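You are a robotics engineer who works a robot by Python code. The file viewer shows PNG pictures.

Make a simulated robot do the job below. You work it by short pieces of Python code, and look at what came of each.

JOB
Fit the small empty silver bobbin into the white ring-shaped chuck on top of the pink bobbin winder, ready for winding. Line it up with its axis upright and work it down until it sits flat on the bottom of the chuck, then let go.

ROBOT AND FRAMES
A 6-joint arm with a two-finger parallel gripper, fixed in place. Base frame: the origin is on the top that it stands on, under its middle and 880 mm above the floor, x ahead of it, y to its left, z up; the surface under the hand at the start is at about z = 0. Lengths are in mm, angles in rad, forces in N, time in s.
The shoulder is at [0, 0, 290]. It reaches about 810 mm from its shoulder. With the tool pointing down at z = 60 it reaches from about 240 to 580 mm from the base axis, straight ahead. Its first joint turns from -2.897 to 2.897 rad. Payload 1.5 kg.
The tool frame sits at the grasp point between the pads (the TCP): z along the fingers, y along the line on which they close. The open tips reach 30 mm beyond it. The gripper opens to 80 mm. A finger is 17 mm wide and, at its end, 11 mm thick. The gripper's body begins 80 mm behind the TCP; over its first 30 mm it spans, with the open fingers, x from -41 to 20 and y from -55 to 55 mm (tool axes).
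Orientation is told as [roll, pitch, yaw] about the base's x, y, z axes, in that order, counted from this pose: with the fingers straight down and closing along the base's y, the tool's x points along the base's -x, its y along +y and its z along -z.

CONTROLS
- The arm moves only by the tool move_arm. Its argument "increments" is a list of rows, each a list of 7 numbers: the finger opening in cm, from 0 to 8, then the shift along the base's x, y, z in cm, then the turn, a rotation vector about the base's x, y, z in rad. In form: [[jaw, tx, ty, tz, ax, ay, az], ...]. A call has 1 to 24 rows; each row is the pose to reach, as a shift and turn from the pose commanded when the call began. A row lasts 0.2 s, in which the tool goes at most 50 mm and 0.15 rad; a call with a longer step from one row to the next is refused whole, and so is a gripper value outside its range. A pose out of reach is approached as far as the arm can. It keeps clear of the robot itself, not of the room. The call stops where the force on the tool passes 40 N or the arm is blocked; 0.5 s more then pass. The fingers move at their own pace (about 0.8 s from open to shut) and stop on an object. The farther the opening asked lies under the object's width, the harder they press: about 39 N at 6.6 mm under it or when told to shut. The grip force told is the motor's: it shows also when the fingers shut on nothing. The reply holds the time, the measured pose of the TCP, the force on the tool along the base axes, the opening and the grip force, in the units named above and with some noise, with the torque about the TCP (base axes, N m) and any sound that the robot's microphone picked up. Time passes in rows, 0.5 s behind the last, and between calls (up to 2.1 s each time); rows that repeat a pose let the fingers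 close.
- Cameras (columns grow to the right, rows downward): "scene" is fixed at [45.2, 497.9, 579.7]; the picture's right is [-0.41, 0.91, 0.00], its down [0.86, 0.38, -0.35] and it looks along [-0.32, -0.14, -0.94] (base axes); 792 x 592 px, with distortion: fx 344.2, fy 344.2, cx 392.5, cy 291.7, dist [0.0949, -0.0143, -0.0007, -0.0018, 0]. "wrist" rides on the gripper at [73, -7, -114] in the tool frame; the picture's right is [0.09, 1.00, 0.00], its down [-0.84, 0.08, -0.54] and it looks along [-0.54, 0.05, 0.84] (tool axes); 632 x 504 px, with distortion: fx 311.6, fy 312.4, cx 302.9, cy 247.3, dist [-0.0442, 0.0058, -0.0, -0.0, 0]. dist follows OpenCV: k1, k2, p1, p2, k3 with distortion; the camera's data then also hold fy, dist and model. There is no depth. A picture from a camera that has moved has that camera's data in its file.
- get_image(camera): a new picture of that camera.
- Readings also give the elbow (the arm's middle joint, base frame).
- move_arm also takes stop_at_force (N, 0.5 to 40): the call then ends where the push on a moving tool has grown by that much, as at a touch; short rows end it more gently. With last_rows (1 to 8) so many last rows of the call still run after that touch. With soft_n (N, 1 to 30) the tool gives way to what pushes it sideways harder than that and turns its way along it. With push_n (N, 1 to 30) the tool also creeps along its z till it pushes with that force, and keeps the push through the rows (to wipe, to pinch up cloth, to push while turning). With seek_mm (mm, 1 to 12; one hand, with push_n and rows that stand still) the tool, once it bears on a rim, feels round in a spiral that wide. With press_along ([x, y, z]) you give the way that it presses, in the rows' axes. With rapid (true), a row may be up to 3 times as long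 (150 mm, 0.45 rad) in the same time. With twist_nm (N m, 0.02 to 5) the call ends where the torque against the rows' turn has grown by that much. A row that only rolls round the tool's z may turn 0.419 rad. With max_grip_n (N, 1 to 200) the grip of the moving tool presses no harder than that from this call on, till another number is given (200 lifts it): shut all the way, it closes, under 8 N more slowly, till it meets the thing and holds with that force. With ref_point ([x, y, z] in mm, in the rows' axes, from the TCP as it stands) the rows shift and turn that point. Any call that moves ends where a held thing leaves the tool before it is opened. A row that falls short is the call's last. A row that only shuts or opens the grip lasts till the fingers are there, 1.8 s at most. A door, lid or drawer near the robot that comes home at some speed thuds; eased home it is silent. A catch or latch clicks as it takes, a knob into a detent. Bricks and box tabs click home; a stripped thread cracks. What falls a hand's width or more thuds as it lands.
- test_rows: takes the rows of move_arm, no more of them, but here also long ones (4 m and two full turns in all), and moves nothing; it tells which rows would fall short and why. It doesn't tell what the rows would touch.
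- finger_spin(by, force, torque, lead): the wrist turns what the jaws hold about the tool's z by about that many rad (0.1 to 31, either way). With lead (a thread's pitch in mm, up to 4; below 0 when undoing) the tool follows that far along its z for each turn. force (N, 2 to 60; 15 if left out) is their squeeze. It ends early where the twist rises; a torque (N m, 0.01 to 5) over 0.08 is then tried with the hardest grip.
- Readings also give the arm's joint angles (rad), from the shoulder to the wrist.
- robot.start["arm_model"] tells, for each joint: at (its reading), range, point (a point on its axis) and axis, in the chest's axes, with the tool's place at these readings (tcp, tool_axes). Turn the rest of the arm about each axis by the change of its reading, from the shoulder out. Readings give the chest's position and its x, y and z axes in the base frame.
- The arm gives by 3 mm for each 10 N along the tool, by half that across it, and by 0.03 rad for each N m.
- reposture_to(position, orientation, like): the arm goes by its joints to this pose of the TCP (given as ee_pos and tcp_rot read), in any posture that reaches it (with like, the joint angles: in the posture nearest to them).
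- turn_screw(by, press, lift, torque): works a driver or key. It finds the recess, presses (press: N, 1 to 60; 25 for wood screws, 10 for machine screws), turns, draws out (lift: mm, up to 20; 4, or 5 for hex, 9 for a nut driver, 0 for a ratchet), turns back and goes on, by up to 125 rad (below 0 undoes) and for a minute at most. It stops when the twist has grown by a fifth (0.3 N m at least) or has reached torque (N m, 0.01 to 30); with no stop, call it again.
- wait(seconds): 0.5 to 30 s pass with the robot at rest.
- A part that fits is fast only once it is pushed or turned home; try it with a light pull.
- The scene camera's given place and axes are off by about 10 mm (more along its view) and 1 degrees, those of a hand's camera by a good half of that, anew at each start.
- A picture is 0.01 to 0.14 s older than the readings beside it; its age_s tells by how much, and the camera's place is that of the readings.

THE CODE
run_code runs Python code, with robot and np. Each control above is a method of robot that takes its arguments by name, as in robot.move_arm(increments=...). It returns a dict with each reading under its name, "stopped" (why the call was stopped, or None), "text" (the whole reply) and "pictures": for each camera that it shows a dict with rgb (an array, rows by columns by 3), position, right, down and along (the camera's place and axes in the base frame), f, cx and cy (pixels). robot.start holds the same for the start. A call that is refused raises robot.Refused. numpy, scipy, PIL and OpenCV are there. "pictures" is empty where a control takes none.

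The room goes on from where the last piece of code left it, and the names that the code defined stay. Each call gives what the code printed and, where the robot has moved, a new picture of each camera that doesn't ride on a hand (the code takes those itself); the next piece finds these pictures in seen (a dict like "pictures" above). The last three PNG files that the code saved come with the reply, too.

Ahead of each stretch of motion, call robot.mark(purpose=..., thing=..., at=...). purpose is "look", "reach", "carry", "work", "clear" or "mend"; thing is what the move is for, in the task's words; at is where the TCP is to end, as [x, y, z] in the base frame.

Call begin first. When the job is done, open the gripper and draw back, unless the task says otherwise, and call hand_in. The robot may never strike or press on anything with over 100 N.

Request:
begin()

```text
The code runs in /workdir/runs/start0.
t: 0.0
ee_pos: [-126.6, 466.2, 272.0]
tcp_rot: [0.0, -0.001, 0.0]
wrist_force: [0.5, 0.3, -0.3]
wrist_torque: [0.02, -0.02, -0.02]
gripper_width: 80.1
gripper_force: 0.0
joint angles: [-1.834, 0.635, 0.0, 1.105, -0.508, 1.681, 1.325]
elbow: [-54.1, 195.5, 512.2]
chest position: [1.4, -0.0, 289.2]
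chest axes: [[1.0, 0.0004, 0.0], [-0.0004, 1.0, 0.0], [0.0, 0.0, 1.0]]
at 0 s; pictures: scene
```

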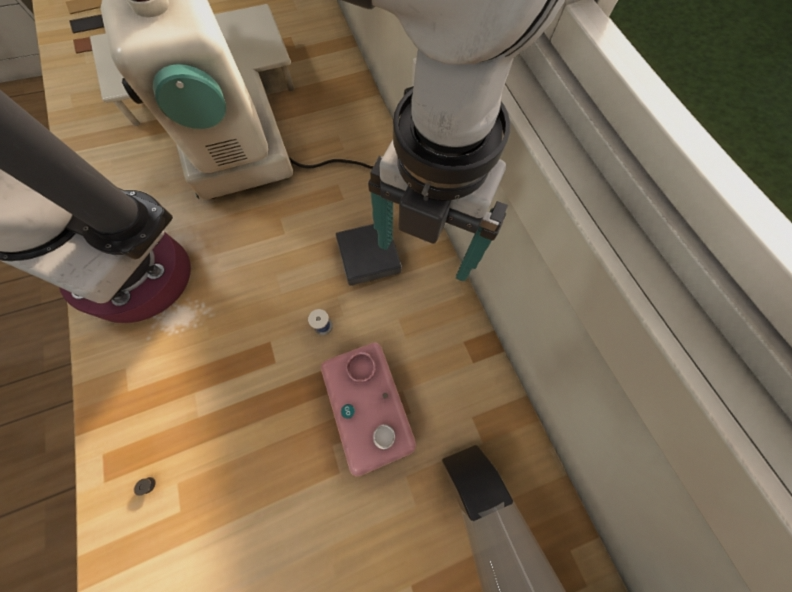

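```python
from PIL import Image
import cv2
print(robot.start.keys())
print(robot.start['arm_model'])
s=robot.get_image(camera='scene'); w=robot.get_image(camera='wrist')
S=s['pictures']['scene']; W=w['pictures']['wrist']
for P in (S,W): print({k:v for k,v in P.items() if k!='rgb'})
Image.fromarray(W['rgb']).resize((1264,1008),Image.LANCZOS).save('w.png')
Image.fromarray(S['rgb'][280:500,270:450]).resize((900,1100),Image.LANCZOS).save('s.png')
Image.fromarray(S['rgb']).resize((1584,1184),Image.LANCZOS).save('s2.png')
```

```text
dict_keys(['stopped', 'text', 't', 'ee_pos', 'tcp_rot', 'wrist_force', 'wrist_torque', 'gripper_width', 'gripper_force', 'joint angles', 'elbow', 'chest position', 'chest axes', 'pictures', 'arm_model'])
{'at': [-1.83434, 0.63547, 0.0, 1.10427, -0.50824, 1.68005, 1.32505], 'range': [[-2.86234, 2.86234], [-1.46608, 2.05949], [0.0, 0.0], [0.03491, 2.56563], [-2.86234, 2.86234], [-2.86234, 2.86234], [-3.00197, 3.00197]], 'point': [[0.0, 0.0, -100.0], [0.0, 0.0, 0.0], [-13.9, 51.6, 72.5], [-52.7, 195.2, 223.7], [-77.0, 285.4, 238.2], [-125.9, 466.6, 206.2], [-126.0, 466.6, 136.2]], 'axis': [[0.0, 0.0, -1.0], [-0.9655, -0.2605, 0.0], [0.0, 0.0, 0.0], [-0.9655, -0.2605, 0.0], [-0.2568, 0.9517, -0.1681], [-0.8404, 0.2106, -0.4994], [-0.0008, 0.0002, -1.0]], 'slides': [False, False, False, False, False, False, False], 'tcp': [-126.1, 466.6, -18.8], 'tool_axes': [[-1.0, -0.0002, 0.0008], [-0.0002, 1.0, 0.0002], [-0.0008, 0.0002, -1.0]]}
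{'position': array([ 45.2, 497.9, 579.7]), 'right': array([-0.4076,  0.9132,  0.    ]), 'down': array([ 0.8555,  0.3818, -0.3498]), 'along': array([-0.3195, -0.1426, -0.9368]), 'f': 344.2, 'cx': 392.5, 'cy': 291.7, 'fy': 344.2, 'dist': array([ 0.0949, -0.0143, -0.0007, -0.0018,  0.    ]), 'model': 'radial', 'age_s': 0.095}
{'position': array([-198.5,  460.3,  385.7]), 'right': array([-9.320e-02,  9.957e-01,  7.000e-04]), 'down': array([0.8375, 0.0781, 0.5408]), 'along': array([ 0.5384,  0.051 , -0.8411]), 'f': 311.6, 'cx': 302.9, 'cy': 247.3, 'fy': 312.4, 'dist': array([-0.0442,  0.0058, -0.    , -0.    ,  0.    ]), 'model': 'radial', 'age_s': 0.095}
at 0 s; pictures: w.png, s.png, s2.png
```

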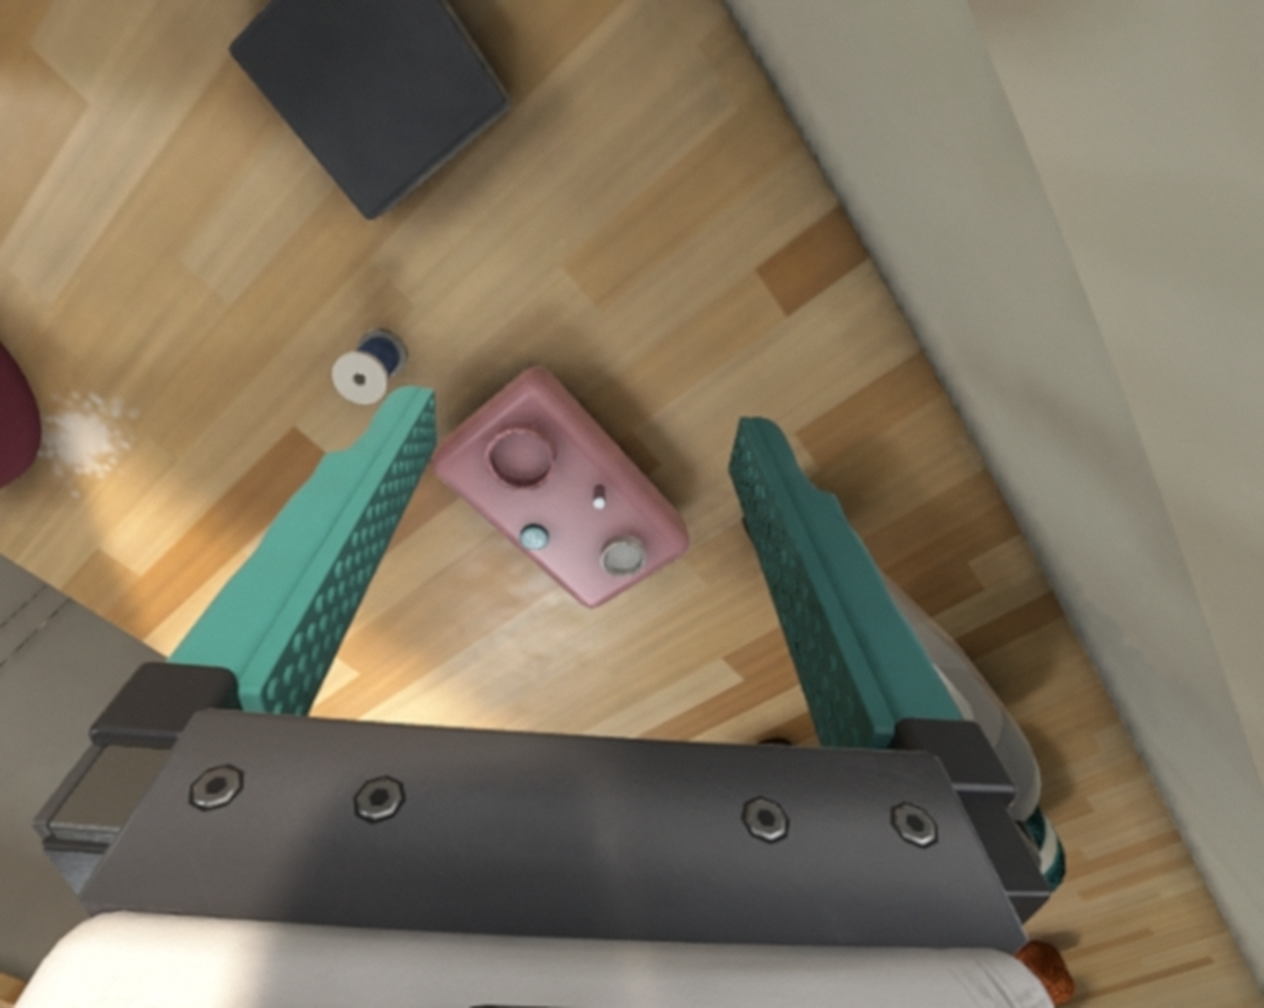

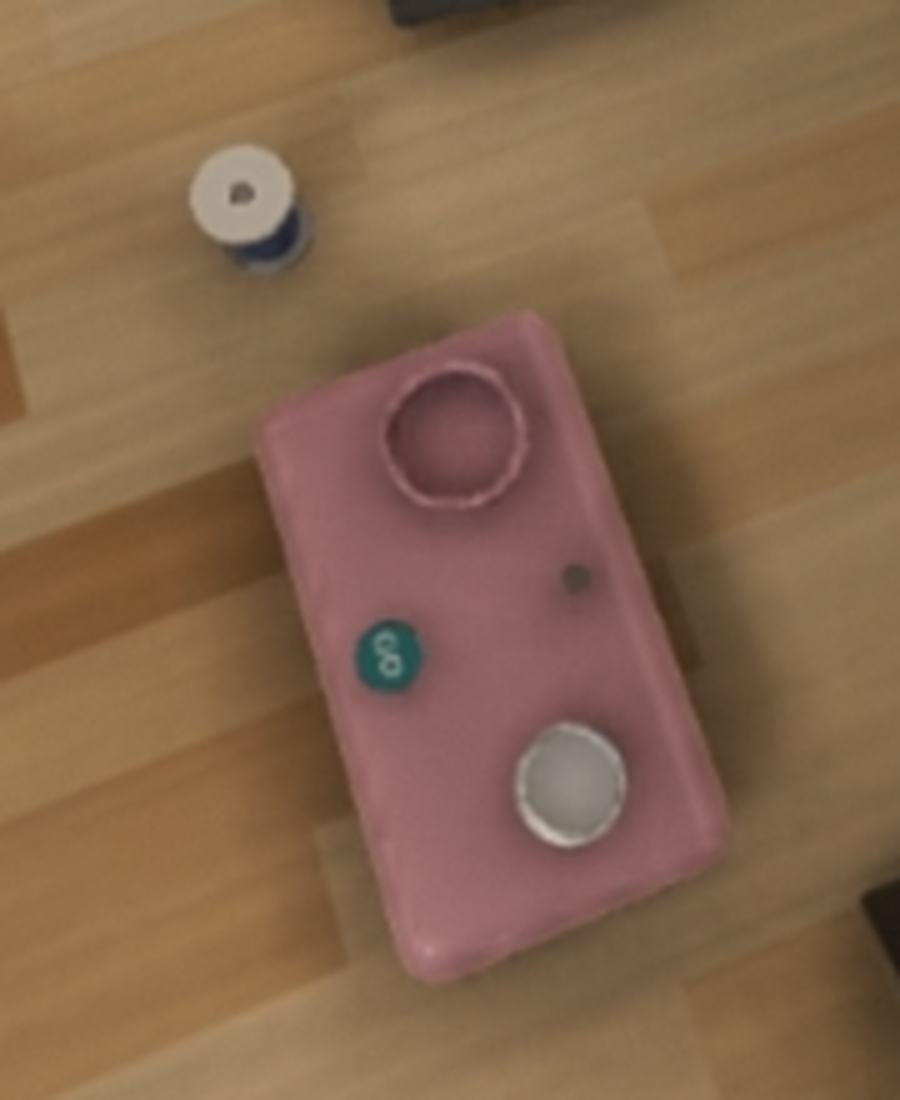

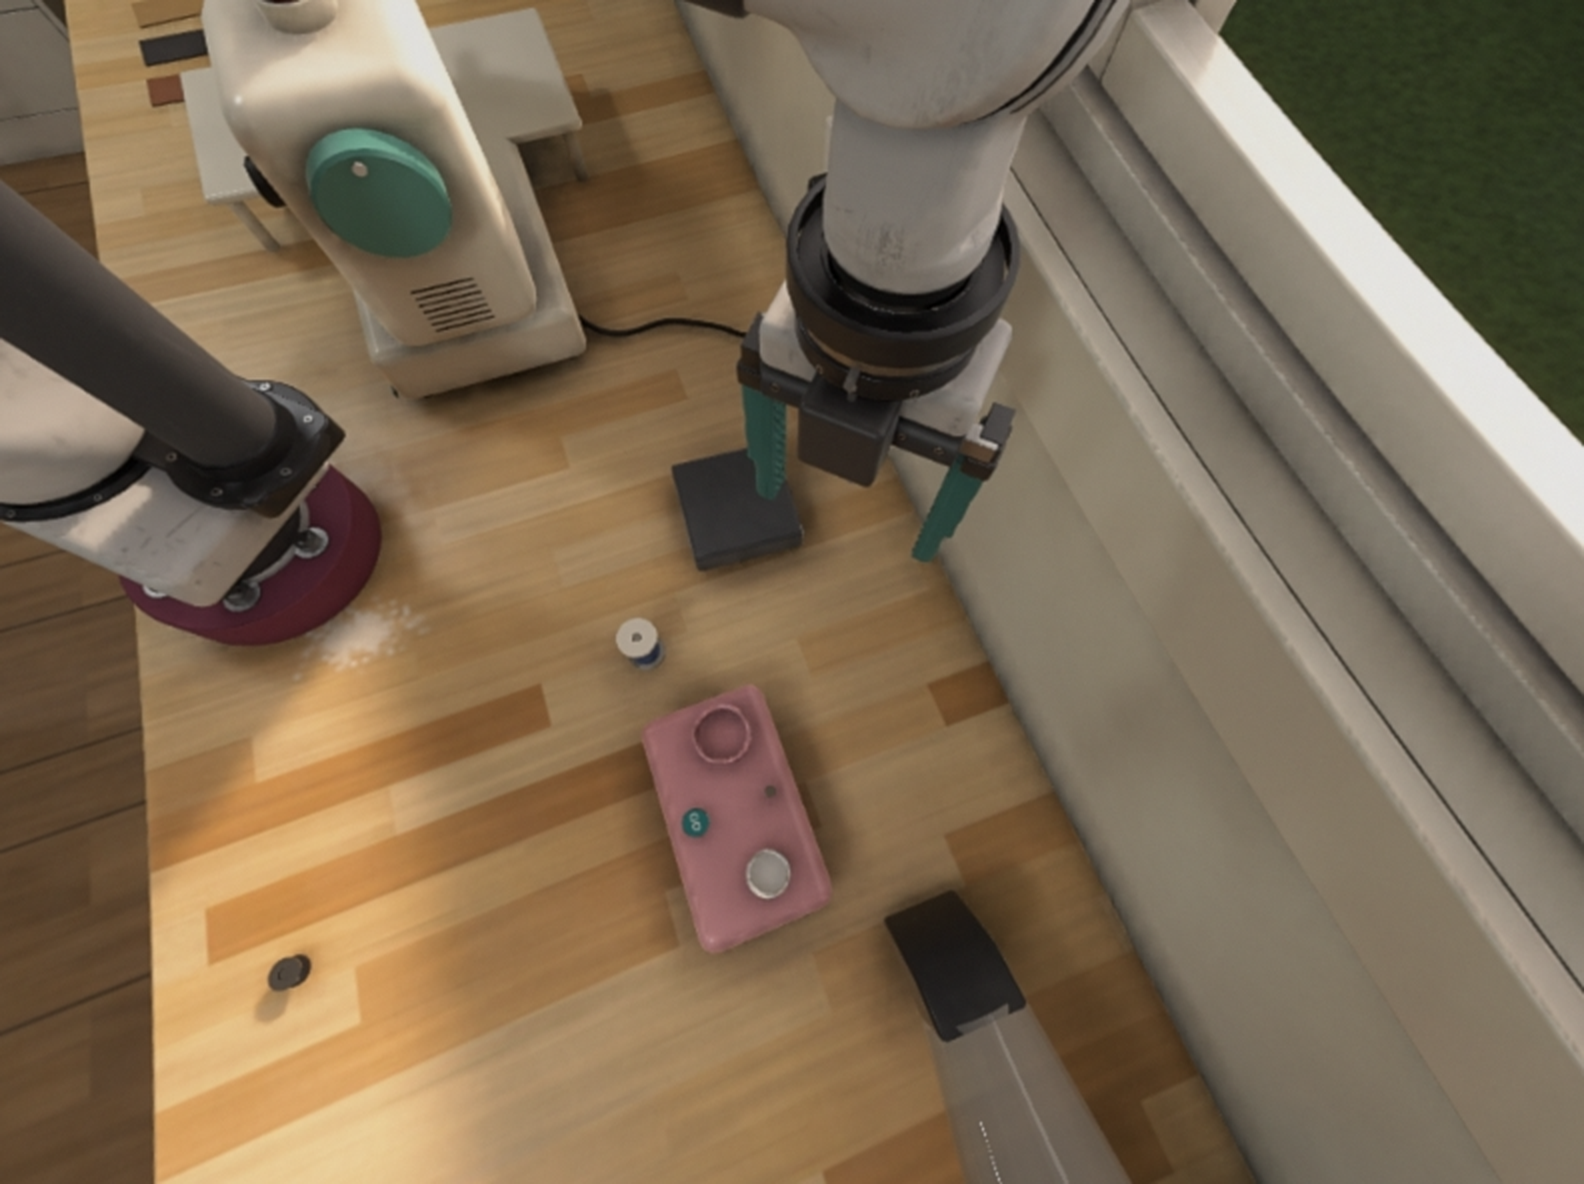

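```python
def ray(P,u,v):
    K=np.array([[P['f'],0,P['cx']],[0,P['fy'],P['cy']],[0,0,1]])
    p=cv2.undistortPoints(np.array([[[u,v]]],float),K,np.array(P['dist']))[0,0]
    d=p[0]*np.array(P['right'])+p[1]*np.array(P['down'])+np.array(P['along'])
    return np.array(P['position'],float), d/np.linalg.norm(d)
def onz(P,u,v,z):
    o,d=ray(P,u,v); return o+d*(z-o[2])/d[2]
def proj(P,X):
    X=np.atleast_2d(np.array(X,float))-np.array(P['position'])
    R=np.array([P['right'],P['down'],P['along']])
    K=np.array([[P['f'],0,P['cx']],[0,P['fy'],P['cy']],[0,0,1]])
    return cv2.projectPoints(X@R.T,np.zeros(3),np.zeros(3),K,np.array(P['dist']))[0][:,0]
def tri(rs):
    A=np.zeros((3,3));b=np.zeros(3)
    for o,d in rs:
        M=np.eye(3)-np.outer(d,d);A+=M;b+=M@o
    x=np.linalg.solve(A,b)
    return x,[round(float(np.linalg.norm(np.cross(x-o,d))),2) for o,d in rs]
def avg(cam,n=8):
    ims=[];
    for i in range(n):
        P=robot.get_image(camera=cam)['pictures'][cam]; ims.append(P['rgb'].astype(float))
    P=dict(P);P['rgb']=np.mean(ims,0).round().astype(np.uint8);P['frgb']=np.mean(ims,0);return P
def crop(P,u0,v0,u1,v1,k,name,gain=1,gamma=1):
    a=P.get('frgb',P['rgb'])[v0:v1,u0:u1].astype(np.float32)
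    a=cv2.resize(a,None,fx=k,fy=k,interpolation=cv2.INTER_CUBIC)
    a=(np.clip(a*gain/255,0,1)**gamma*255).astype(np.uint8)
    Image.fromarray(a).save(name)
S=avg('scene',12);W=avg('wrist',6)
crop(S,120,460,170,520,16,'b.png',1,0.6)
crop(S,360,410,410,460,16,'c.png')
crop(W,280,235,345,300,14,'d.png')
print(onz(S,144.5,486,5))
print('chuck',tri([ray(S,383.7,436.5),ray(W,311.3,277.5)]))
print('go',tri([ray(S,347.3,410.8),ray(W,266.6,268.3)]))
print('spool',tri([ray(S,318,318.3),ray(W,179.3,189.3)]))
print('plank',tri([ray(S,464,340.5),ray(W,378,134)]))
print('plank',tri([ray(S,472,362.5),ray(W,390,159)]))
```

```text
[255.25605426 212.68593576   5.        ]
chuck (array([ 67.26803455, 495.73432736,  46.15775854]), [1.35, 1.35])
go (array([ 58.12440172, 433.46069577,  44.99023989]), [1.51, 1.51])
spool (array([-46.77545875, 327.55323915,  44.42714125]), [1.61, 1.61])
plank (array([-120.91039088,  557.28317723,    1.88371481]), [0.74, 0.74])
plank (array([-92.0344089 , 580.99134934,  -1.50954603]), [0.41, 0.41])
at 0 s; pictures: b.png, c.png, d.png
```

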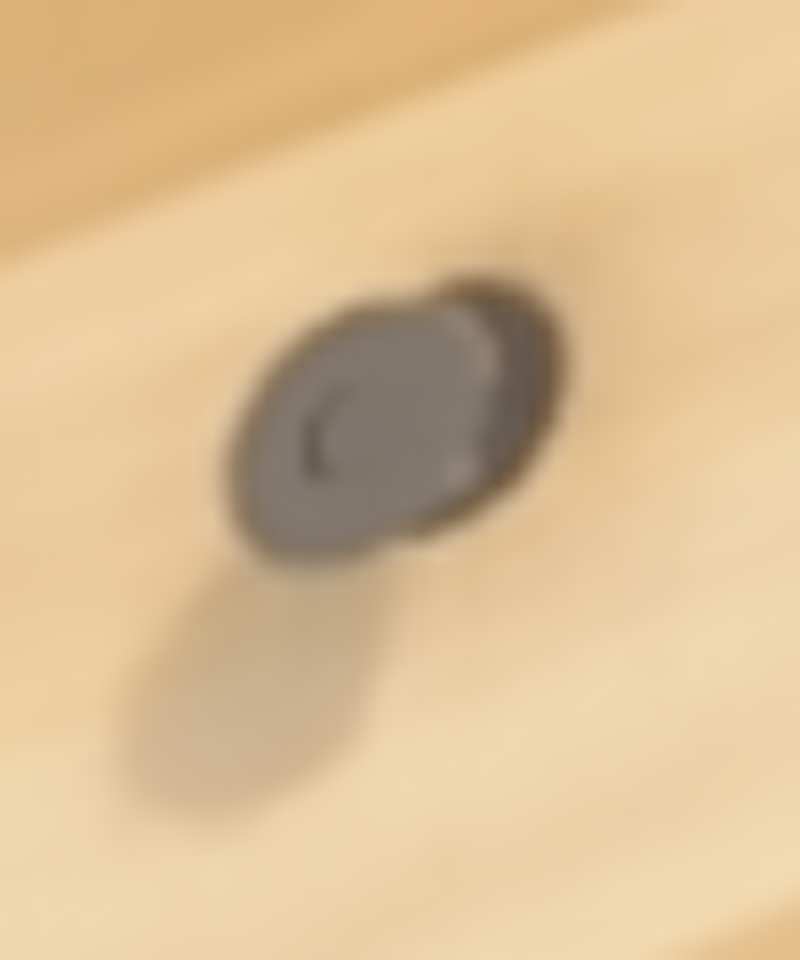

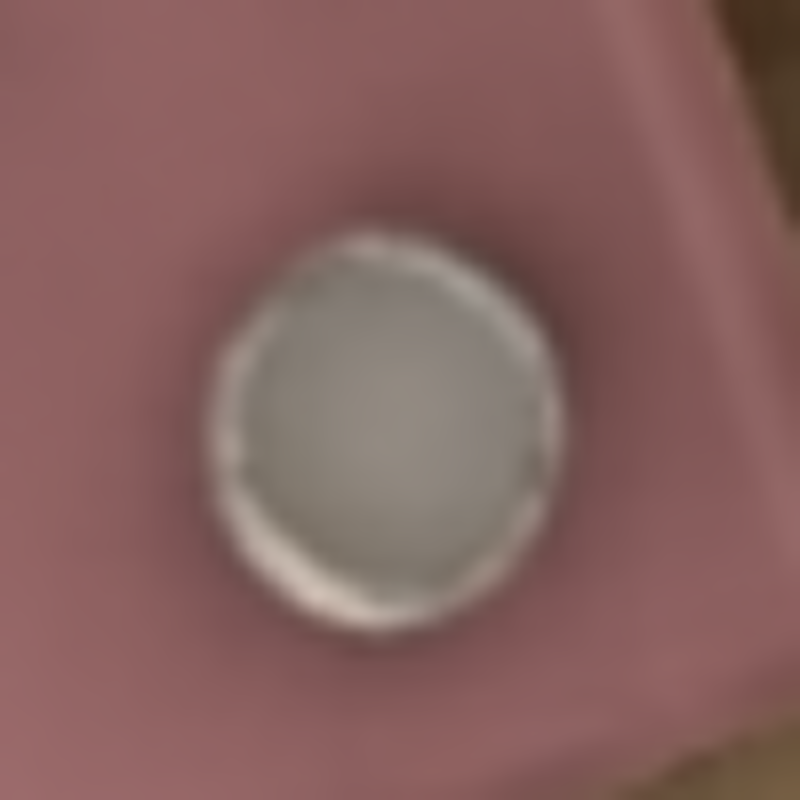

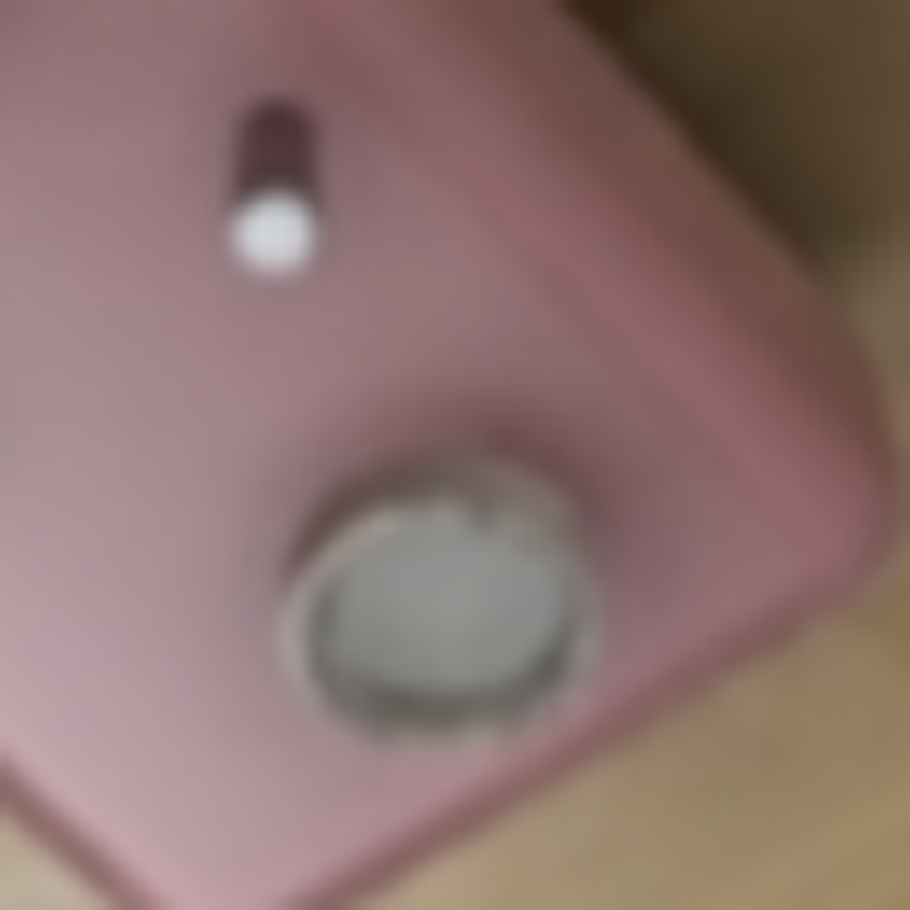

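```python
from scipy.optimize import least_squares
from scipy import ndimage as ndi
def circ(c,r,n=72):
    t=np.linspace(0,2*np.pi,n,endpoint=False)
    return np.c_[c[0]+r*np.cos(t),c[1]+r*np.sin(t),np.full(n,c[2])]
def overlay(P,u0,v0,u1,v1,k,name,curves,gamma=1,gain=1):
    a=P.get('frgb',P['rgb'])[v0:v1,u0:u1].astype(np.float32)
    a=cv2.resize(a,None,fx=k,fy=k,interpolation=cv2.INTER_CUBIC)
    a=(np.clip(a*gain/255,0,1)**gamma*255).astype(np.uint8).copy()
    cols=[(255,0,0),(0,255,0),(0,0,255),(255,255,0),(0,255,255),(255,0,255)]
    for i,C in enumerate(curves):
        p=(proj(P,C)-[u0,v0]+0.5)*k-0.5
        for q in p: cv2.circle(a,(int(round(q[0])),int(round(q[1]))),1,cols[i%6],-1)
    Image.fromarray(a).save(name)
def contour_pts(img,level,u0,v0,k=8):
    a=cv2.resize(img.astype(np.float32),None,fx=k,fy=k,interpolation=cv2.INTER_CUBIC)
    cs,_=cv2.findContours((a<level).astype(np.uint8),cv2.RETR_EXTERNAL,cv2.CHAIN_APPROX_NONE)
    c=max(cs,key=cv2.contourArea)[:,0].astype(float)
    return (c+0.5)/k-0.5+[u0,v0]
img=S['frgb'][470:502,128:162,0]
print(img[16,:].round())
pts=contour_pts(img,135,128,470)[::4]
def res(p):
    x,y,r,h=p
    a=np.array([np.linalg.norm(onz(S,u,v,h)[:2]-[x,y])-r for u,v in pts])
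    b=np.array([np.linalg.norm(onz(S,u,v,0)[:2]-[x,y])-r for u,v in pts])
    return np.minimum(a,b)
f=least_squares(res,[255,213,11,12]);print(f.x,np.std(f.fun))
x,y,r,h=f.x
overlay(S,120,460,170,520,16,'b.png',[circ([x,y,h],r),circ([x,y,0],r)],0.6)
img=S['frgb'][418:456,366:402,0]-S['frgb'][418:456,366:402,1]
pts2=contour_pts(img,28,366,418)[::4]
Q=np.array([onz(S,u,v,48) for u,v in pts2])
f=least_squares(lambda p:np.linalg.norm(Q[:,:2]-p[:2],axis=1)-p[2],[67,495,14]);print(f.x,np.std(f.fun))
for nm,(u,v,z) in dict(blk=(445,460,30),blk2=(477,447,30),c1=(321,366,40),c2=(377,342,40),c3=(416,448,40),c4=(355,476,40),wall1=(470,290,0),wall2=(628,590,0),edge=(77,590,0),edge2=(70,340,0)).items(): print(nm,onz(S,u,v,z).round())
print('pin',tri([ray(S,384.7,395),ray(W,299.1,251.3)]))
```

```text
[220. 220. 219. 218. 218. 210. 167. 104.  84.  83.  80.  63.  73.  80.
  80.  79.  79.  80.  81.  82.  83.  80.  66.  56.  58.  64. 107. 176.
 196. 203. 208. 213. 217. 221.]
[254.90987086 212.92736237   9.91481567  11.14105379] 0.19481368030317192
[ 66.98467248 494.40574239  16.10473844] 0.28073463219110106
blk [ 60. 586.  30.]
blk2 [ 25. 622.  30.]
c1 [ 17. 365.  40.]
c2 [-51. 428.  40.]
c3 [ 62. 542.  40.]
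c4 [127. 479.  40.]
wall1 [-212.  535.    0.]
wall2 [ 97. 852.   0.]
edge [376. 211.   0.]
edge2 [134. -28.   0.]
pin (array([ 17.1955118 , 474.58046821,  59.03221285]), [1.34, 1.34])
at 0 s; pictures: b.png
```

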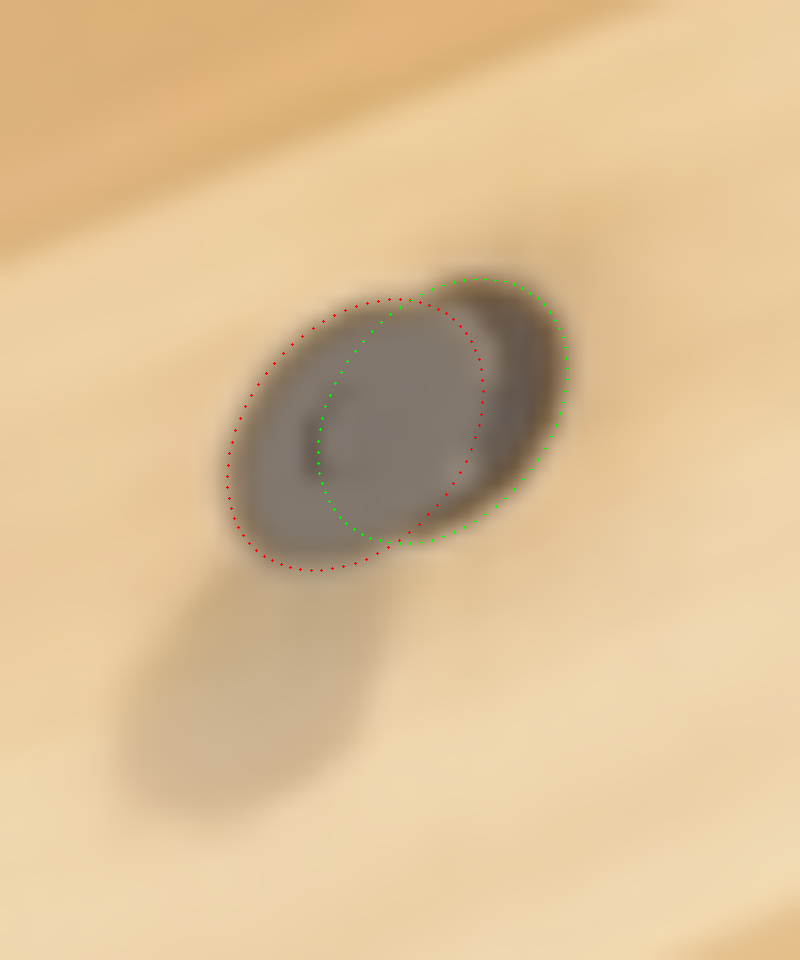

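```python
W=avg('wrist',24)
c=onz(W,280+438/14-.5,235+620/14-.5,48);print(c)
overlay(W,293,260,329,296,28,'b.png',[circ(c,16),circ(c,13.2),circ(c-[0,0,7],13.2),circ(c-[0,0,8],16)])
a=W['frgb'][260:296,293:329].astype(np.float32)
a=a+1.5*(a-cv2.GaussianBlur(a,(0,0),1.0))
Image.fromarray(np.clip((cv2.resize(a,None,fx=28,fy=28,interpolation=cv2.INTER_LANCZOS4)-50)*2,0,255).astype(np.uint8)).save('c.png')
print(W['frgb'][262:293,311].round())
crop(W,170,180,420,300,5,'d.png')
```

```text
[ 67.9026221  496.40153425  48.        ]
[[141. 106. 110.]
 [135. 101. 104.]
 [130.  97.  99.]
 [126.  94.  96.]
 [121.  93.  93.]
 [113.  91.  88.]
 [108.  90.  85.]
 [107.  93.  87.]
 [119. 109. 103.]
 [140. 134. 128.]
 [147. 144. 139.]
 [146. 145. 142.]
 [146. 146. 144.]
 [147. 147. 146.]
 [148. 148. 146.]
 [149. 148. 146.]
 [149. 149. 146.]
 [148. 147. 145.]
 [145. 145. 142.]
 [144. 143. 139.]
 [142. 141. 136.]
 [135. 133. 128.]
 [117. 114. 108.]
 [105. 101.  94.]
 [111. 105.  98.]
 [135. 123. 119.]
 [157. 138. 137.]
 [168. 140. 143.]
 [172. 139. 144.]
 [172. 137. 142.]
 [163. 126. 131.]]
at 0 s; pictures: b.png, c.png, d.png
```

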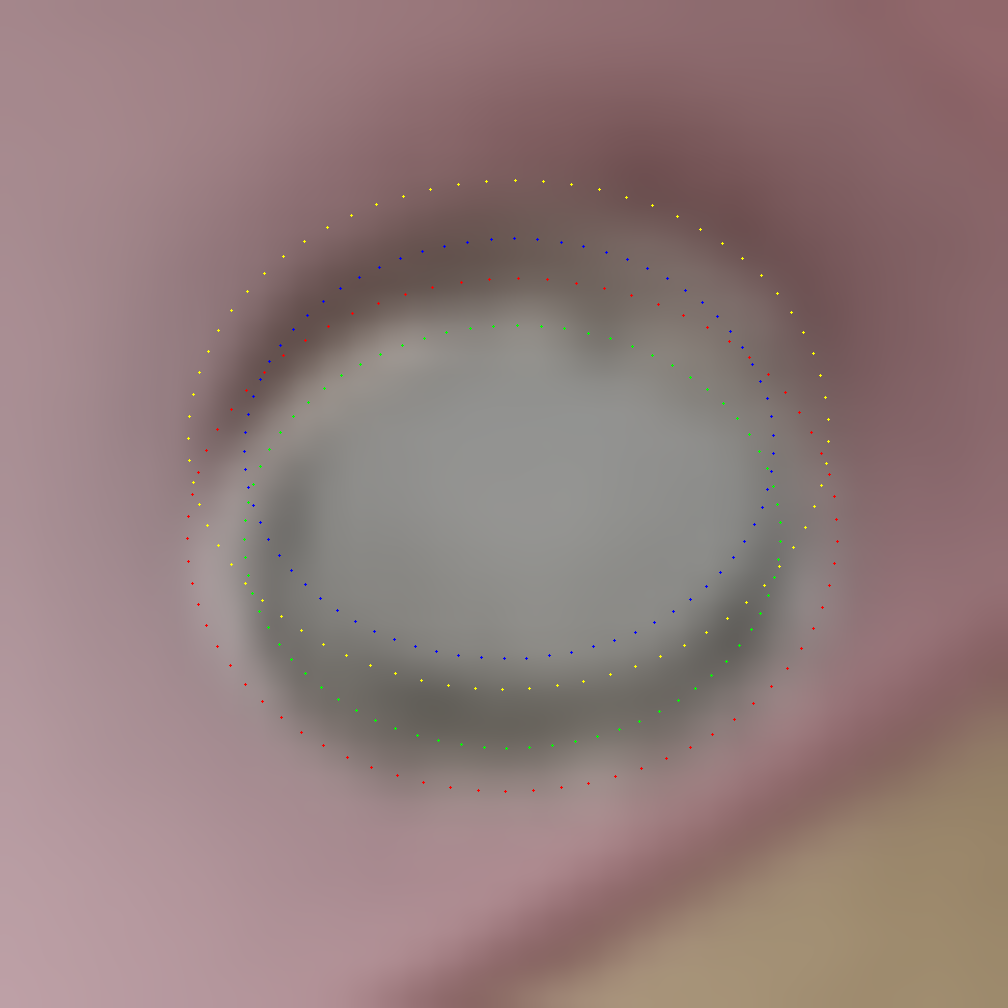

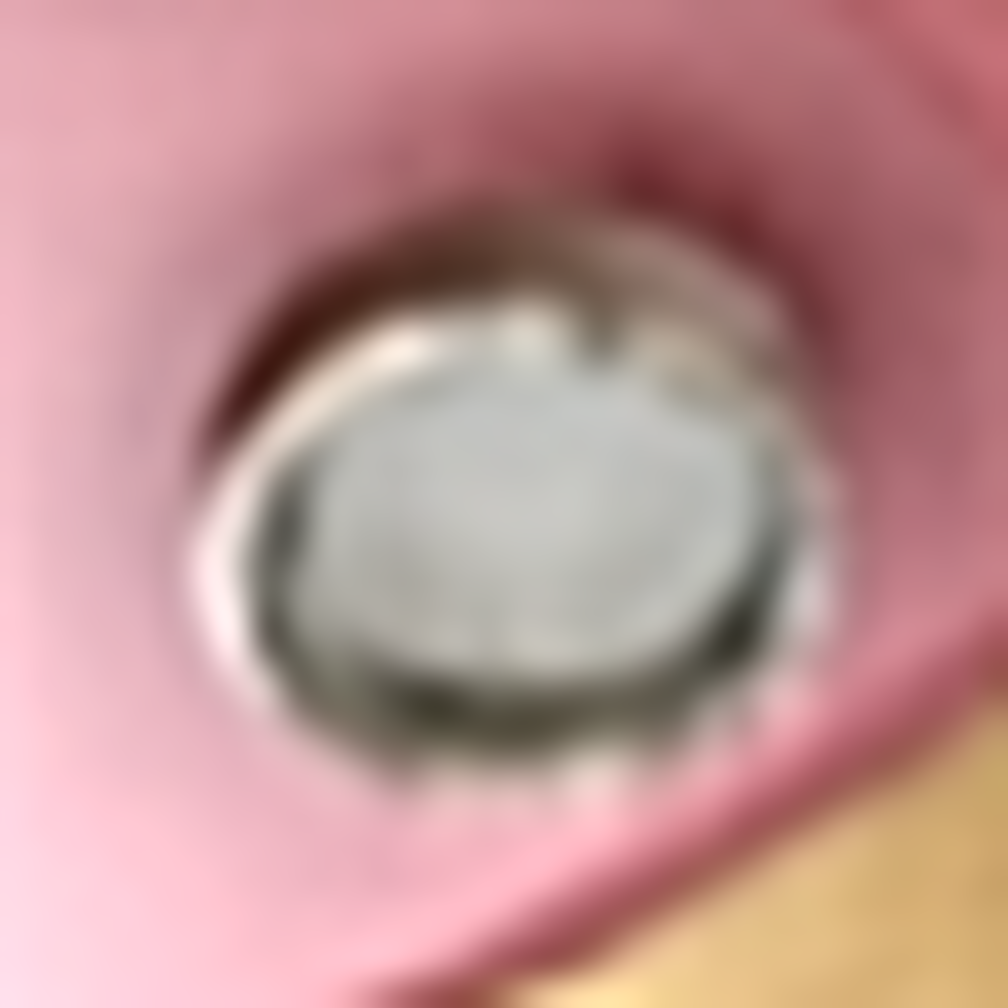

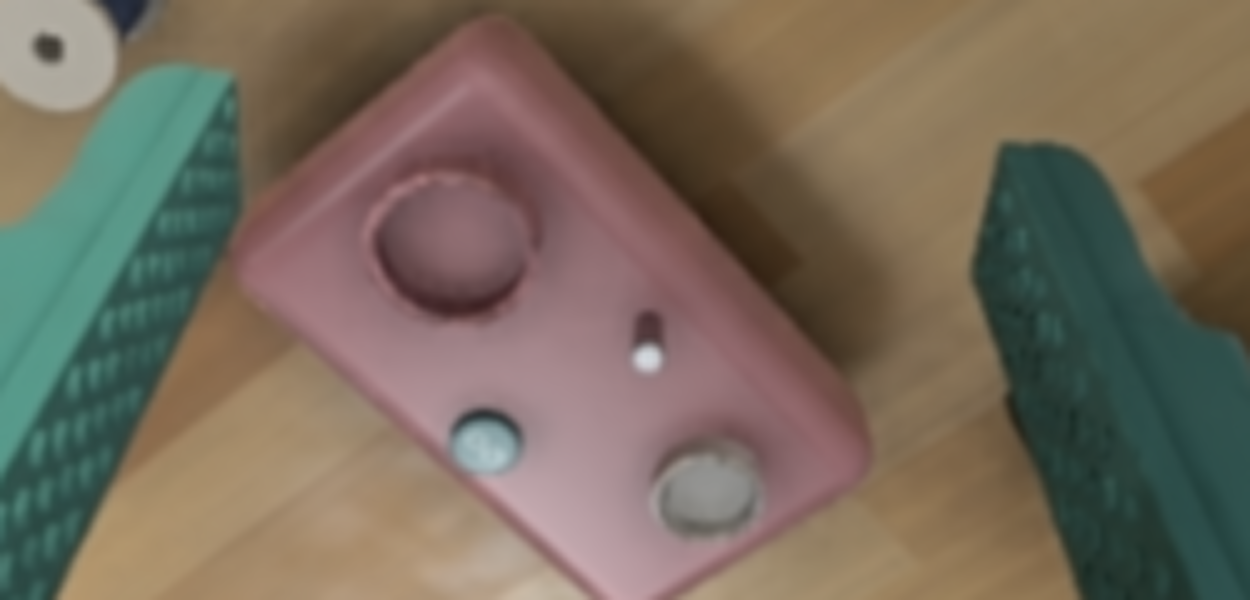

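```python
cmd=np.array([-126.6,466.2,272.0])
print(np.mean([robot.get_image(camera='scene').get('ee_pos',[np.nan]*3) for i in range(3)],0))
def ease(n):
    t=np.arange(1,n+1)/n
    return t*t*(3-2*t)
def line_rows(d,j0,j1,n):
    return [[float(j0+(j1-j0)*s),*(np.array(d)*s/10).tolist(),0,0,0] for s in ease(n)]
tgt=np.array([255,213,85.])
rows=line_rows(tgt-cmd,8,4.2,17)
t=robot.test_rows(increments=rows);print(t['text'])
```

```text
[nan nan nan]
would fall short: row 4, 5, 6, 7, 8, 9, 10, 11, 12, 13, 14, 15, 16, 17 (row 4: the arm would meet the robot's body; short by 17.0 mm and 0.0 rad; another posture of the arm reaches the last pose)
at 0 s; pictures: scene
```

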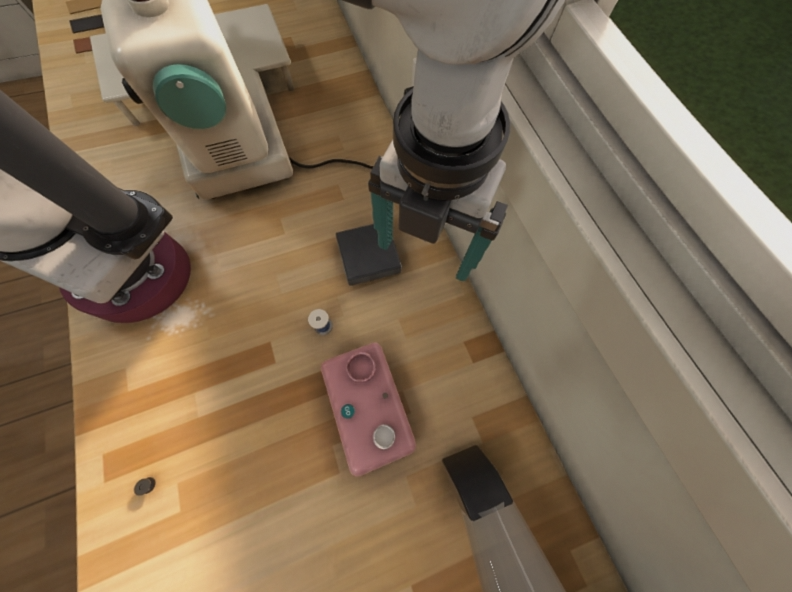

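```python
def tst(pts,jaw=8):
    rows=[[jaw,*((np.array(p[:3])-cmd)/10).tolist(),0,0,(p[3] if len(p)>3 else 0)] for p in pts]
    try: return robot.test_rows(increments=rows)['text']
    except Exception as e: return 'ERR '+str(e)
for pts in ([[-126,466,150]],[[-126,466,150],[255,213,85]],[[0,466,272]],[[-126,350,272]],[[-126,466,200],[67,495,200]],[[-126,466,150],[67,495,150],[67,495,75]],[[-90,440,200],[255,213,85],[255,213,35]],[[-90,440,230],[255,213,85],[255,213,35]],[[-126,466,150],[255,213,85],[255,213,35],[255,213,120],[67,495,120],[67,495,75]]):
    print(pts,tst(pts))
```

```text
[[-126, 466, 150]] would fall short: row 1 (row 1: the arm would meet the robot's body; short by 89.0 mm and 0.0 rad; no clear posture reaches the last pose from here; it does with the tool turned by [0.192, 0.192, 0.0] rad about the base axes)
[[-126, 466, 150], [255, 213, 85]] would fall short: row 1 (row 1: the arm would meet the robot's body; short by 89.0 mm and 0.0 rad; another posture of the arm reaches the last pose)
[[0, 466, 272]] every row is in reach
[[-126, 350, 272]] would fall short: row 1 (row 1: the arm would meet the robot's body; short by 99.0 mm and 0.0 rad; no clear posture reaches the last pose from here; it does with the tool turned by [-0.524, 0.0, 0.0] rad about the base axes)
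[[-126, 466, 200], [67, 495, 200]] would fall short: row 1 (row 1: the arm would meet the robot's body; short by 37.0 mm and 0.0 rad; another posture of the arm reaches the last pose)
[[-126, 466, 150], [67, 495, 150], [67, 495, 75]] would fall short: row 1, 2 (row 1: the arm would meet the robot's body; short by 89.0 mm and 0.0 rad; another posture of the arm reaches the last pose)
[[-90, 440, 200], [255, 213, 85], [255, 213, 35]] would fall short: row 2, 3 (row 2: the arm would meet the robot's body; short by 392.0 mm and 0.0 rad; another posture of the arm reaches the last pose)
[[-90, 440, 230], [255, 213, 85], [255, 213, 35]] would fall short: row 2, 3 (row 2: the arm would meet the robot's body; short by 426.0 mm and 0.0 rad; another posture of the arm reaches the last pose)
[[-126, 466, 150], [255, 213, 85], [255, 213, 35], [255, 213, 120], [67, 495, 120], [67, 495, 75]] would fall short: row 1 (row 1: the arm would meet the robot's body; short by 89.0 mm and 0.0 rad; another posture of the arm reaches the last pose)
at 0 s; pictures: scene
```

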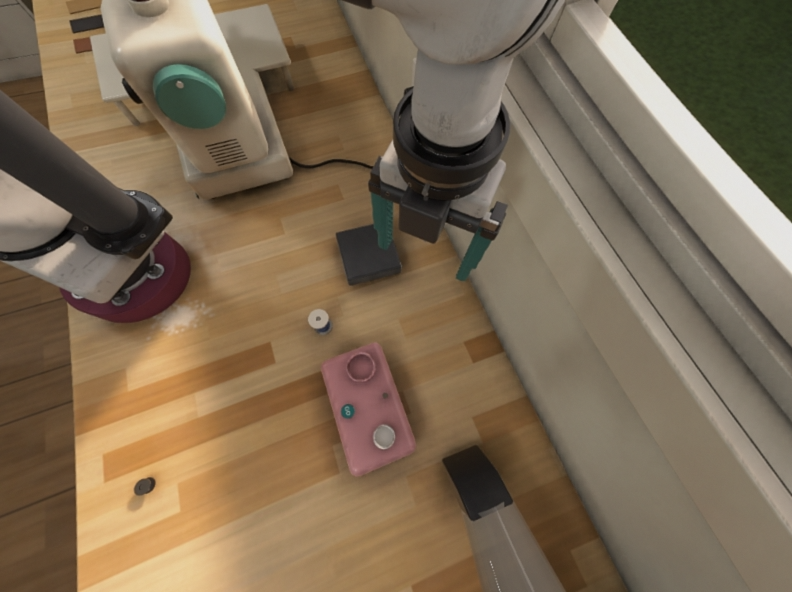

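```python
from scipy.spatial.transform import Rotation as Rot
AM=robot.start['arm_model']; CH=np.array([0,0,290.])
def fk(q):
    R=np.eye(3);t=np.zeros(3);pts=[];axs=[]
    for i in range(7):
        a=np.array(AM['axis'][i]);p=np.array(AM['point'][i])
        pts.append(R@p+t+CH);axs.append(R@a)
        if np.linalg.norm(a)<.5: continue
        Ri=Rot.from_rotvec(a/np.linalg.norm(a)*(q[i]-AM['at'][i])).as_matrix()
        t=R@(p-Ri@p)+t;R=R@Ri
    return R@np.array(AM['tcp'])+t+CH,R,pts,axs
def ik(p,yaw,q0):
    Rt=Rot.from_rotvec([0,0,yaw]).as_matrix()
    def r(q):
        x,R,_,_=fk(q);return np.r_[(x-p)/200,Rot.from_matrix(R@Rt.T).as_rotvec(),q[2]]
    return least_squares(r,q0).x
q=np.array(AM['at'])
for p in ([-126,466,239],[-126,449,272],[0,466,272],[-126,466,150],[255,213,85],[255,213,37],[67,495,78]):
    q=ik(np.array(p),0,q);print(p,q.round(2),fk(q)[3][5].round(2))
for yaw in (-2.4,-1.6,-1.2,-0.8,-0.4,0.4,0.8,1.2,1.6,2.4,3.1):
    print(yaw,tst([[255,213,85,yaw],[255,213,35,yaw],[255,213,120,yaw],[67,495,120,yaw],[67,495,75,yaw]]))
```

```text
[-126, 466, 239] [-1.83  0.65 -0.    1.2  -0.45  1.54  1.38] [-0.85  0.16 -0.5 ]
[-126, 449, 272] [-1.84  0.57 -0.    1.22 -0.48  1.62  1.36] [-0.85  0.18 -0.5 ]
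[0, 466, 272] [-1.57  0.57  0.    1.22 -0.48  1.62  1.09] [-0.77  0.4  -0.5 ]
[-126, 466, 150] [-1.83  0.75 -0.    1.35 -0.34  1.23  1.5 ] [-0.86  0.07 -0.5 ]
[255, 213, 85] [-0.7   0.5   0.    2.13 -0.15  0.59  0.54] [-0.45  0.74 -0.5 ]
[255, 213, 37] [-0.7   0.64 -0.    2.13 -0.11  0.43  0.59] [-0.48  0.72 -0.5 ]
[67, 495, 78] [-1.44  0.92 -0.    1.29 -0.29  1.09  1.14] [-0.79  0.36 -0.5 ]
-2.4 would fall short: row 1, 2, 3, 4, 5 (row 1: the arm would meet the robot's body; short by 443.0 mm and 2.147 rad; another posture of the arm reaches the last pose)
-1.6 would fall short: row 1, 2, 3, 4 (row 1: the arm would meet the robot's body; short by 443.0 mm and 1.431 rad; another posture of the arm reaches the last pose)
-1.2 would fall short: row 1, 2, 3, 4 (row 1: the arm would meet the robot's body; short by 442.0 mm and 1.065 rad; another posture of the arm reaches the last pose)
-0.8 would fall short: row 1, 2, 3, 4 (row 1: the arm would meet the robot's body; short by 442.0 mm and 0.716 rad; another posture of the arm reaches the last pose)
-0.4 would fall short: row 1, 2, 3, 4 (row 1: the arm would meet the robot's body; short by 442.0 mm and 0.349 rad; another posture of the arm reaches the last pose)
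0.4 would fall short: row 1, 2, 3, 4 (row 1: the arm would meet the robot's body; short by 442.0 mm and 0.349 rad; another posture of the arm reaches the last pose)
0.8 would fall short: row 1, 2, 3, 4 (row 1: the arm would meet the robot's body; short by 442.0 mm and 0.716 rad; another posture of the arm reaches the last pose)
1.2 would fall short: row 1, 2, 3, 4 (row 1: the arm would meet the robot's body; short by 442.0 mm and 1.065 rad; another posture of the arm reaches the last pose)
1.6 would fall short: row 1, 2, 3, 4 (row 1: the arm would meet the robot's body; short by 443.0 mm and 1.431 rad; another posture of the arm reaches the last pose)
2.4 would fall short: row 1, 2, 3, 4 (row 1: the arm would meet the robot's body; short by 442.0 mm and 2.147 rad; another posture of the arm reaches the last pose)
3.1 would fall short: row 1, 2, 3, 4 (row 1: the arm would meet the robot's body; short by 444.0 mm and 2.775 rad; another posture of the arm reaches the last pose)
at 0 s; pictures: scene
```

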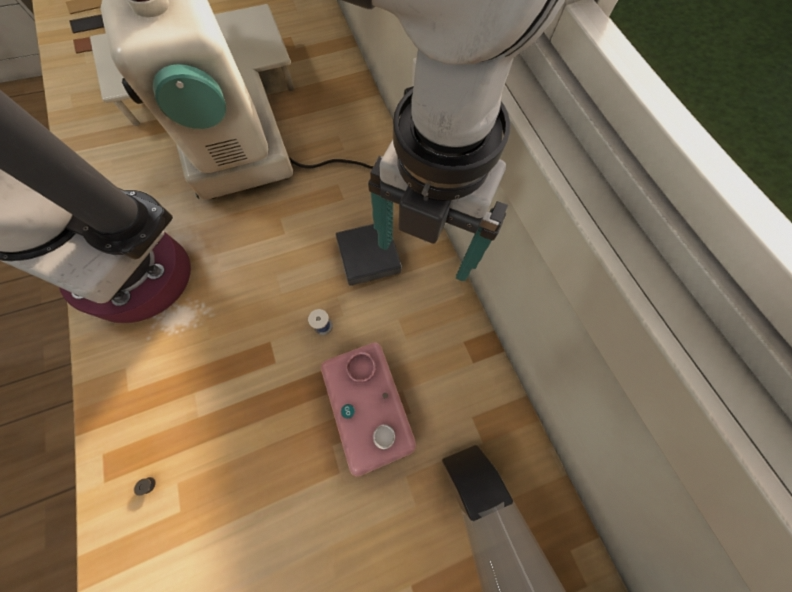

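```python
def bez_rows(P0,ctrl,j0,j1,n,yaw=0):
    Ps=[np.array(P0,float)]+[np.array(c,float) for c in ctrl]
    rows=[]
    for s in ease(n):
        Q=Ps
        while len(Q)>1: Q=[(1-s)*a+s*b for a,b in zip(Q[:-1],Q[1:])]
        rows.append([float(j0+(j1-j0)*s),*((Q[0]-Ps[0])/10).tolist(),0,0,float(yaw*s)])
    return rows
for c in ([64,340,178],[64,340,272],[100,400,178],[100,400,230],[100,400,272],[120,466,178],[120,466,230],[120,466,272],[150,500,200]):
    for n in (16,17,18):
        rows=bez_rows(cmd,[c,tgt],8,4.2,n)
        print(c,n,robot.test_rows(increments=rows)['text'][-150:])
```

```text
[64, 340, 178] 16 0, 11, 12, 13, 14, 15, 16 (row 4: the arm would meet the robot's body; short by 25.0 mm and 0.0 rad; another posture of the arm reaches the last pose)
[64, 340, 178] 17 1, 12, 13, 14, 15, 16, 17 (row 4: the arm would meet the robot's body; short by 17.0 mm and 0.0 rad; another posture of the arm reaches the last pose)
[64, 340, 178] 18 2, 13, 14, 15, 16, 17, 18 (row 4: the arm would meet the robot's body; short by 10.0 mm and 0.0 rad; another posture of the arm reaches the last pose)
[64, 340, 272] 16 0, 11, 12, 13, 14, 15, 16 (row 4: the arm would meet the robot's body; short by 28.0 mm and 0.0 rad; another posture of the arm reaches the last pose)
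[64, 340, 272] 17 1, 12, 13, 14, 15, 16, 17 (row 4: the arm would meet the robot's body; short by 21.0 mm and 0.0 rad; another posture of the arm reaches the last pose)
[64, 340, 272] 18 2, 13, 14, 15, 16, 17, 18 (row 4: the arm would meet the robot's body; short by 15.0 mm and 0.0 rad; another posture of the arm reaches the last pose)
[100, 400, 178] 16 0, 11, 12, 13, 14, 15, 16 (row 5: the arm would meet the robot's body; short by 29.0 mm and 0.0 rad; another posture of the arm reaches the last pose)
[100, 400, 178] 17 1, 12, 13, 14, 15, 16, 17 (row 5: the arm would meet the robot's body; short by 18.0 mm and 0.0 rad; another posture of the arm reaches the last pose)
[100, 400, 178] 18 12, 13, 14, 15, 16, 17, 18 (row 5: the arm would meet the robot's body; short by 8.0 mm and 0.0 rad; another posture of the arm reaches the last pose)
[100, 400, 230] 16 0, 11, 12, 13, 14, 15, 16 (row 5: the arm would meet the robot's body; short by 39.0 mm and 0.0 rad; another posture of the arm reaches the last pose)
[100, 400, 230] 17 1, 12, 13, 14, 15, 16, 17 (row 5: the arm would meet the robot's body; short by 27.0 mm and 0.0 rad; another posture of the arm reaches the last pose)
[100, 400, 230] 18 2, 13, 14, 15, 16, 17, 18 (row 5: the arm would meet the robot's body; short by 17.0 mm and 0.0 rad; another posture of the arm reaches the last pose)
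[100, 400, 272] 16 10, 11, 12, 13, 14, 15, 16 (row 4: the arm would meet the robot's body; short by 6.0 mm and 0.0 rad; another posture of the arm reaches the last pose)
[100, 400, 272] 17 1, 12, 13, 14, 15, 16, 17 (row 5: the arm would meet the robot's body; short by 31.0 mm and 0.0 rad; another posture of the arm reaches the last pose)
[100, 400, 272] 18 2, 13, 14, 15, 16, 17, 18 (row 5: the arm would meet the robot's body; short by 22.0 mm and 0.0 rad; another posture of the arm reaches the last pose)
[120, 466, 178] 16 every row is in reach
[120, 466, 178] 17 every row is in reach
[120, 466, 178] 18 every row is in reach
[120, 466, 230] 16 every row is in reach
[120, 466, 230] 17 every row is in reach
[120, 466, 230] 18 every row is in reach
[120, 466, 272] 16 every row is in reach
[120, 466, 272] 17 every row is in reach
[120, 466, 272] 18 every row is in reach
[150, 500, 200] 16 every row is in reach
[150, 500, 200] 17 every row is in reach
[150, 500, 200] 18 every row is in reach
at 0 s; pictures: scene
```

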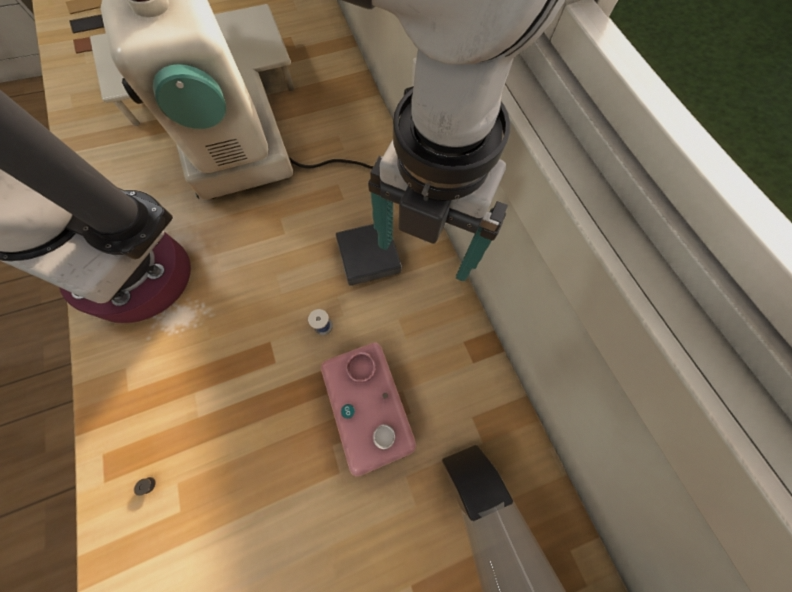

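```python
rows=bez_rows(cmd,[[120,466,178],tgt],8,4.2,18)
print(np.linalg.norm(np.diff(np.array(rows)[:,1:4],axis=0),axis=1).max())
robot.mark(purpose='reach',thing='small empty silver bobbin',at=[255,213,37.5])
r=robot.move_arm(increments=rows);print(r['text'])
cmd=tgt.copy()
W1=avg('wrist',10);S1=avg('scene',6)
print({k:v for k,v in W1.items() if 'rgb' not in k})
crop(W1,0,0,632,504,2,'w.png')
print(proj(W1,[255,213,11]))
```

```text
4.139119898235045
t: 4.1
ee_pos: [255.8, 211.2, 83.8]
tcp_rot: [0.003, 0.003, 0.003]
wrist_force: [-0.7, 0.0, 0.5]
wrist_torque: [0.03, -0.01, -0.02]
gripper_width: 42.0
gripper_force: 0.1
joint angles: [-0.688, 0.499, 0.0, 2.133, -0.147, 0.592, 0.527]
elbow: [134.2, 108.2, 539.5]
joints allow a turn about the tool's z of: [2.443, -3.491]
chest position: [1.4, -0.0, 289.2]
chest axes: [[1.0, 0.0, 0.0], [0.0, 1.0, 0.0], [0.0, 0.0, 1.0]]
{'position': array([184.8, 204.3, 198. ]), 'right': array([-0.0954,  0.9954,  0.0014]), 'down': array([0.8384, 0.0794, 0.5393]), 'along': array([ 0.5367,  0.0527, -0.8421]), 'f': 311.6, 'cx': 302.9, 'cy': 247.3, 'fy': 312.4, 'dist': array([-0.0442,  0.0058, -0.    , -0.    ,  0.    ]), 'model': 'radial', 'age_s': 0.109}
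[[305.60451019 181.4660117 ]]
at 4 s; pictures: scene, w.png
```

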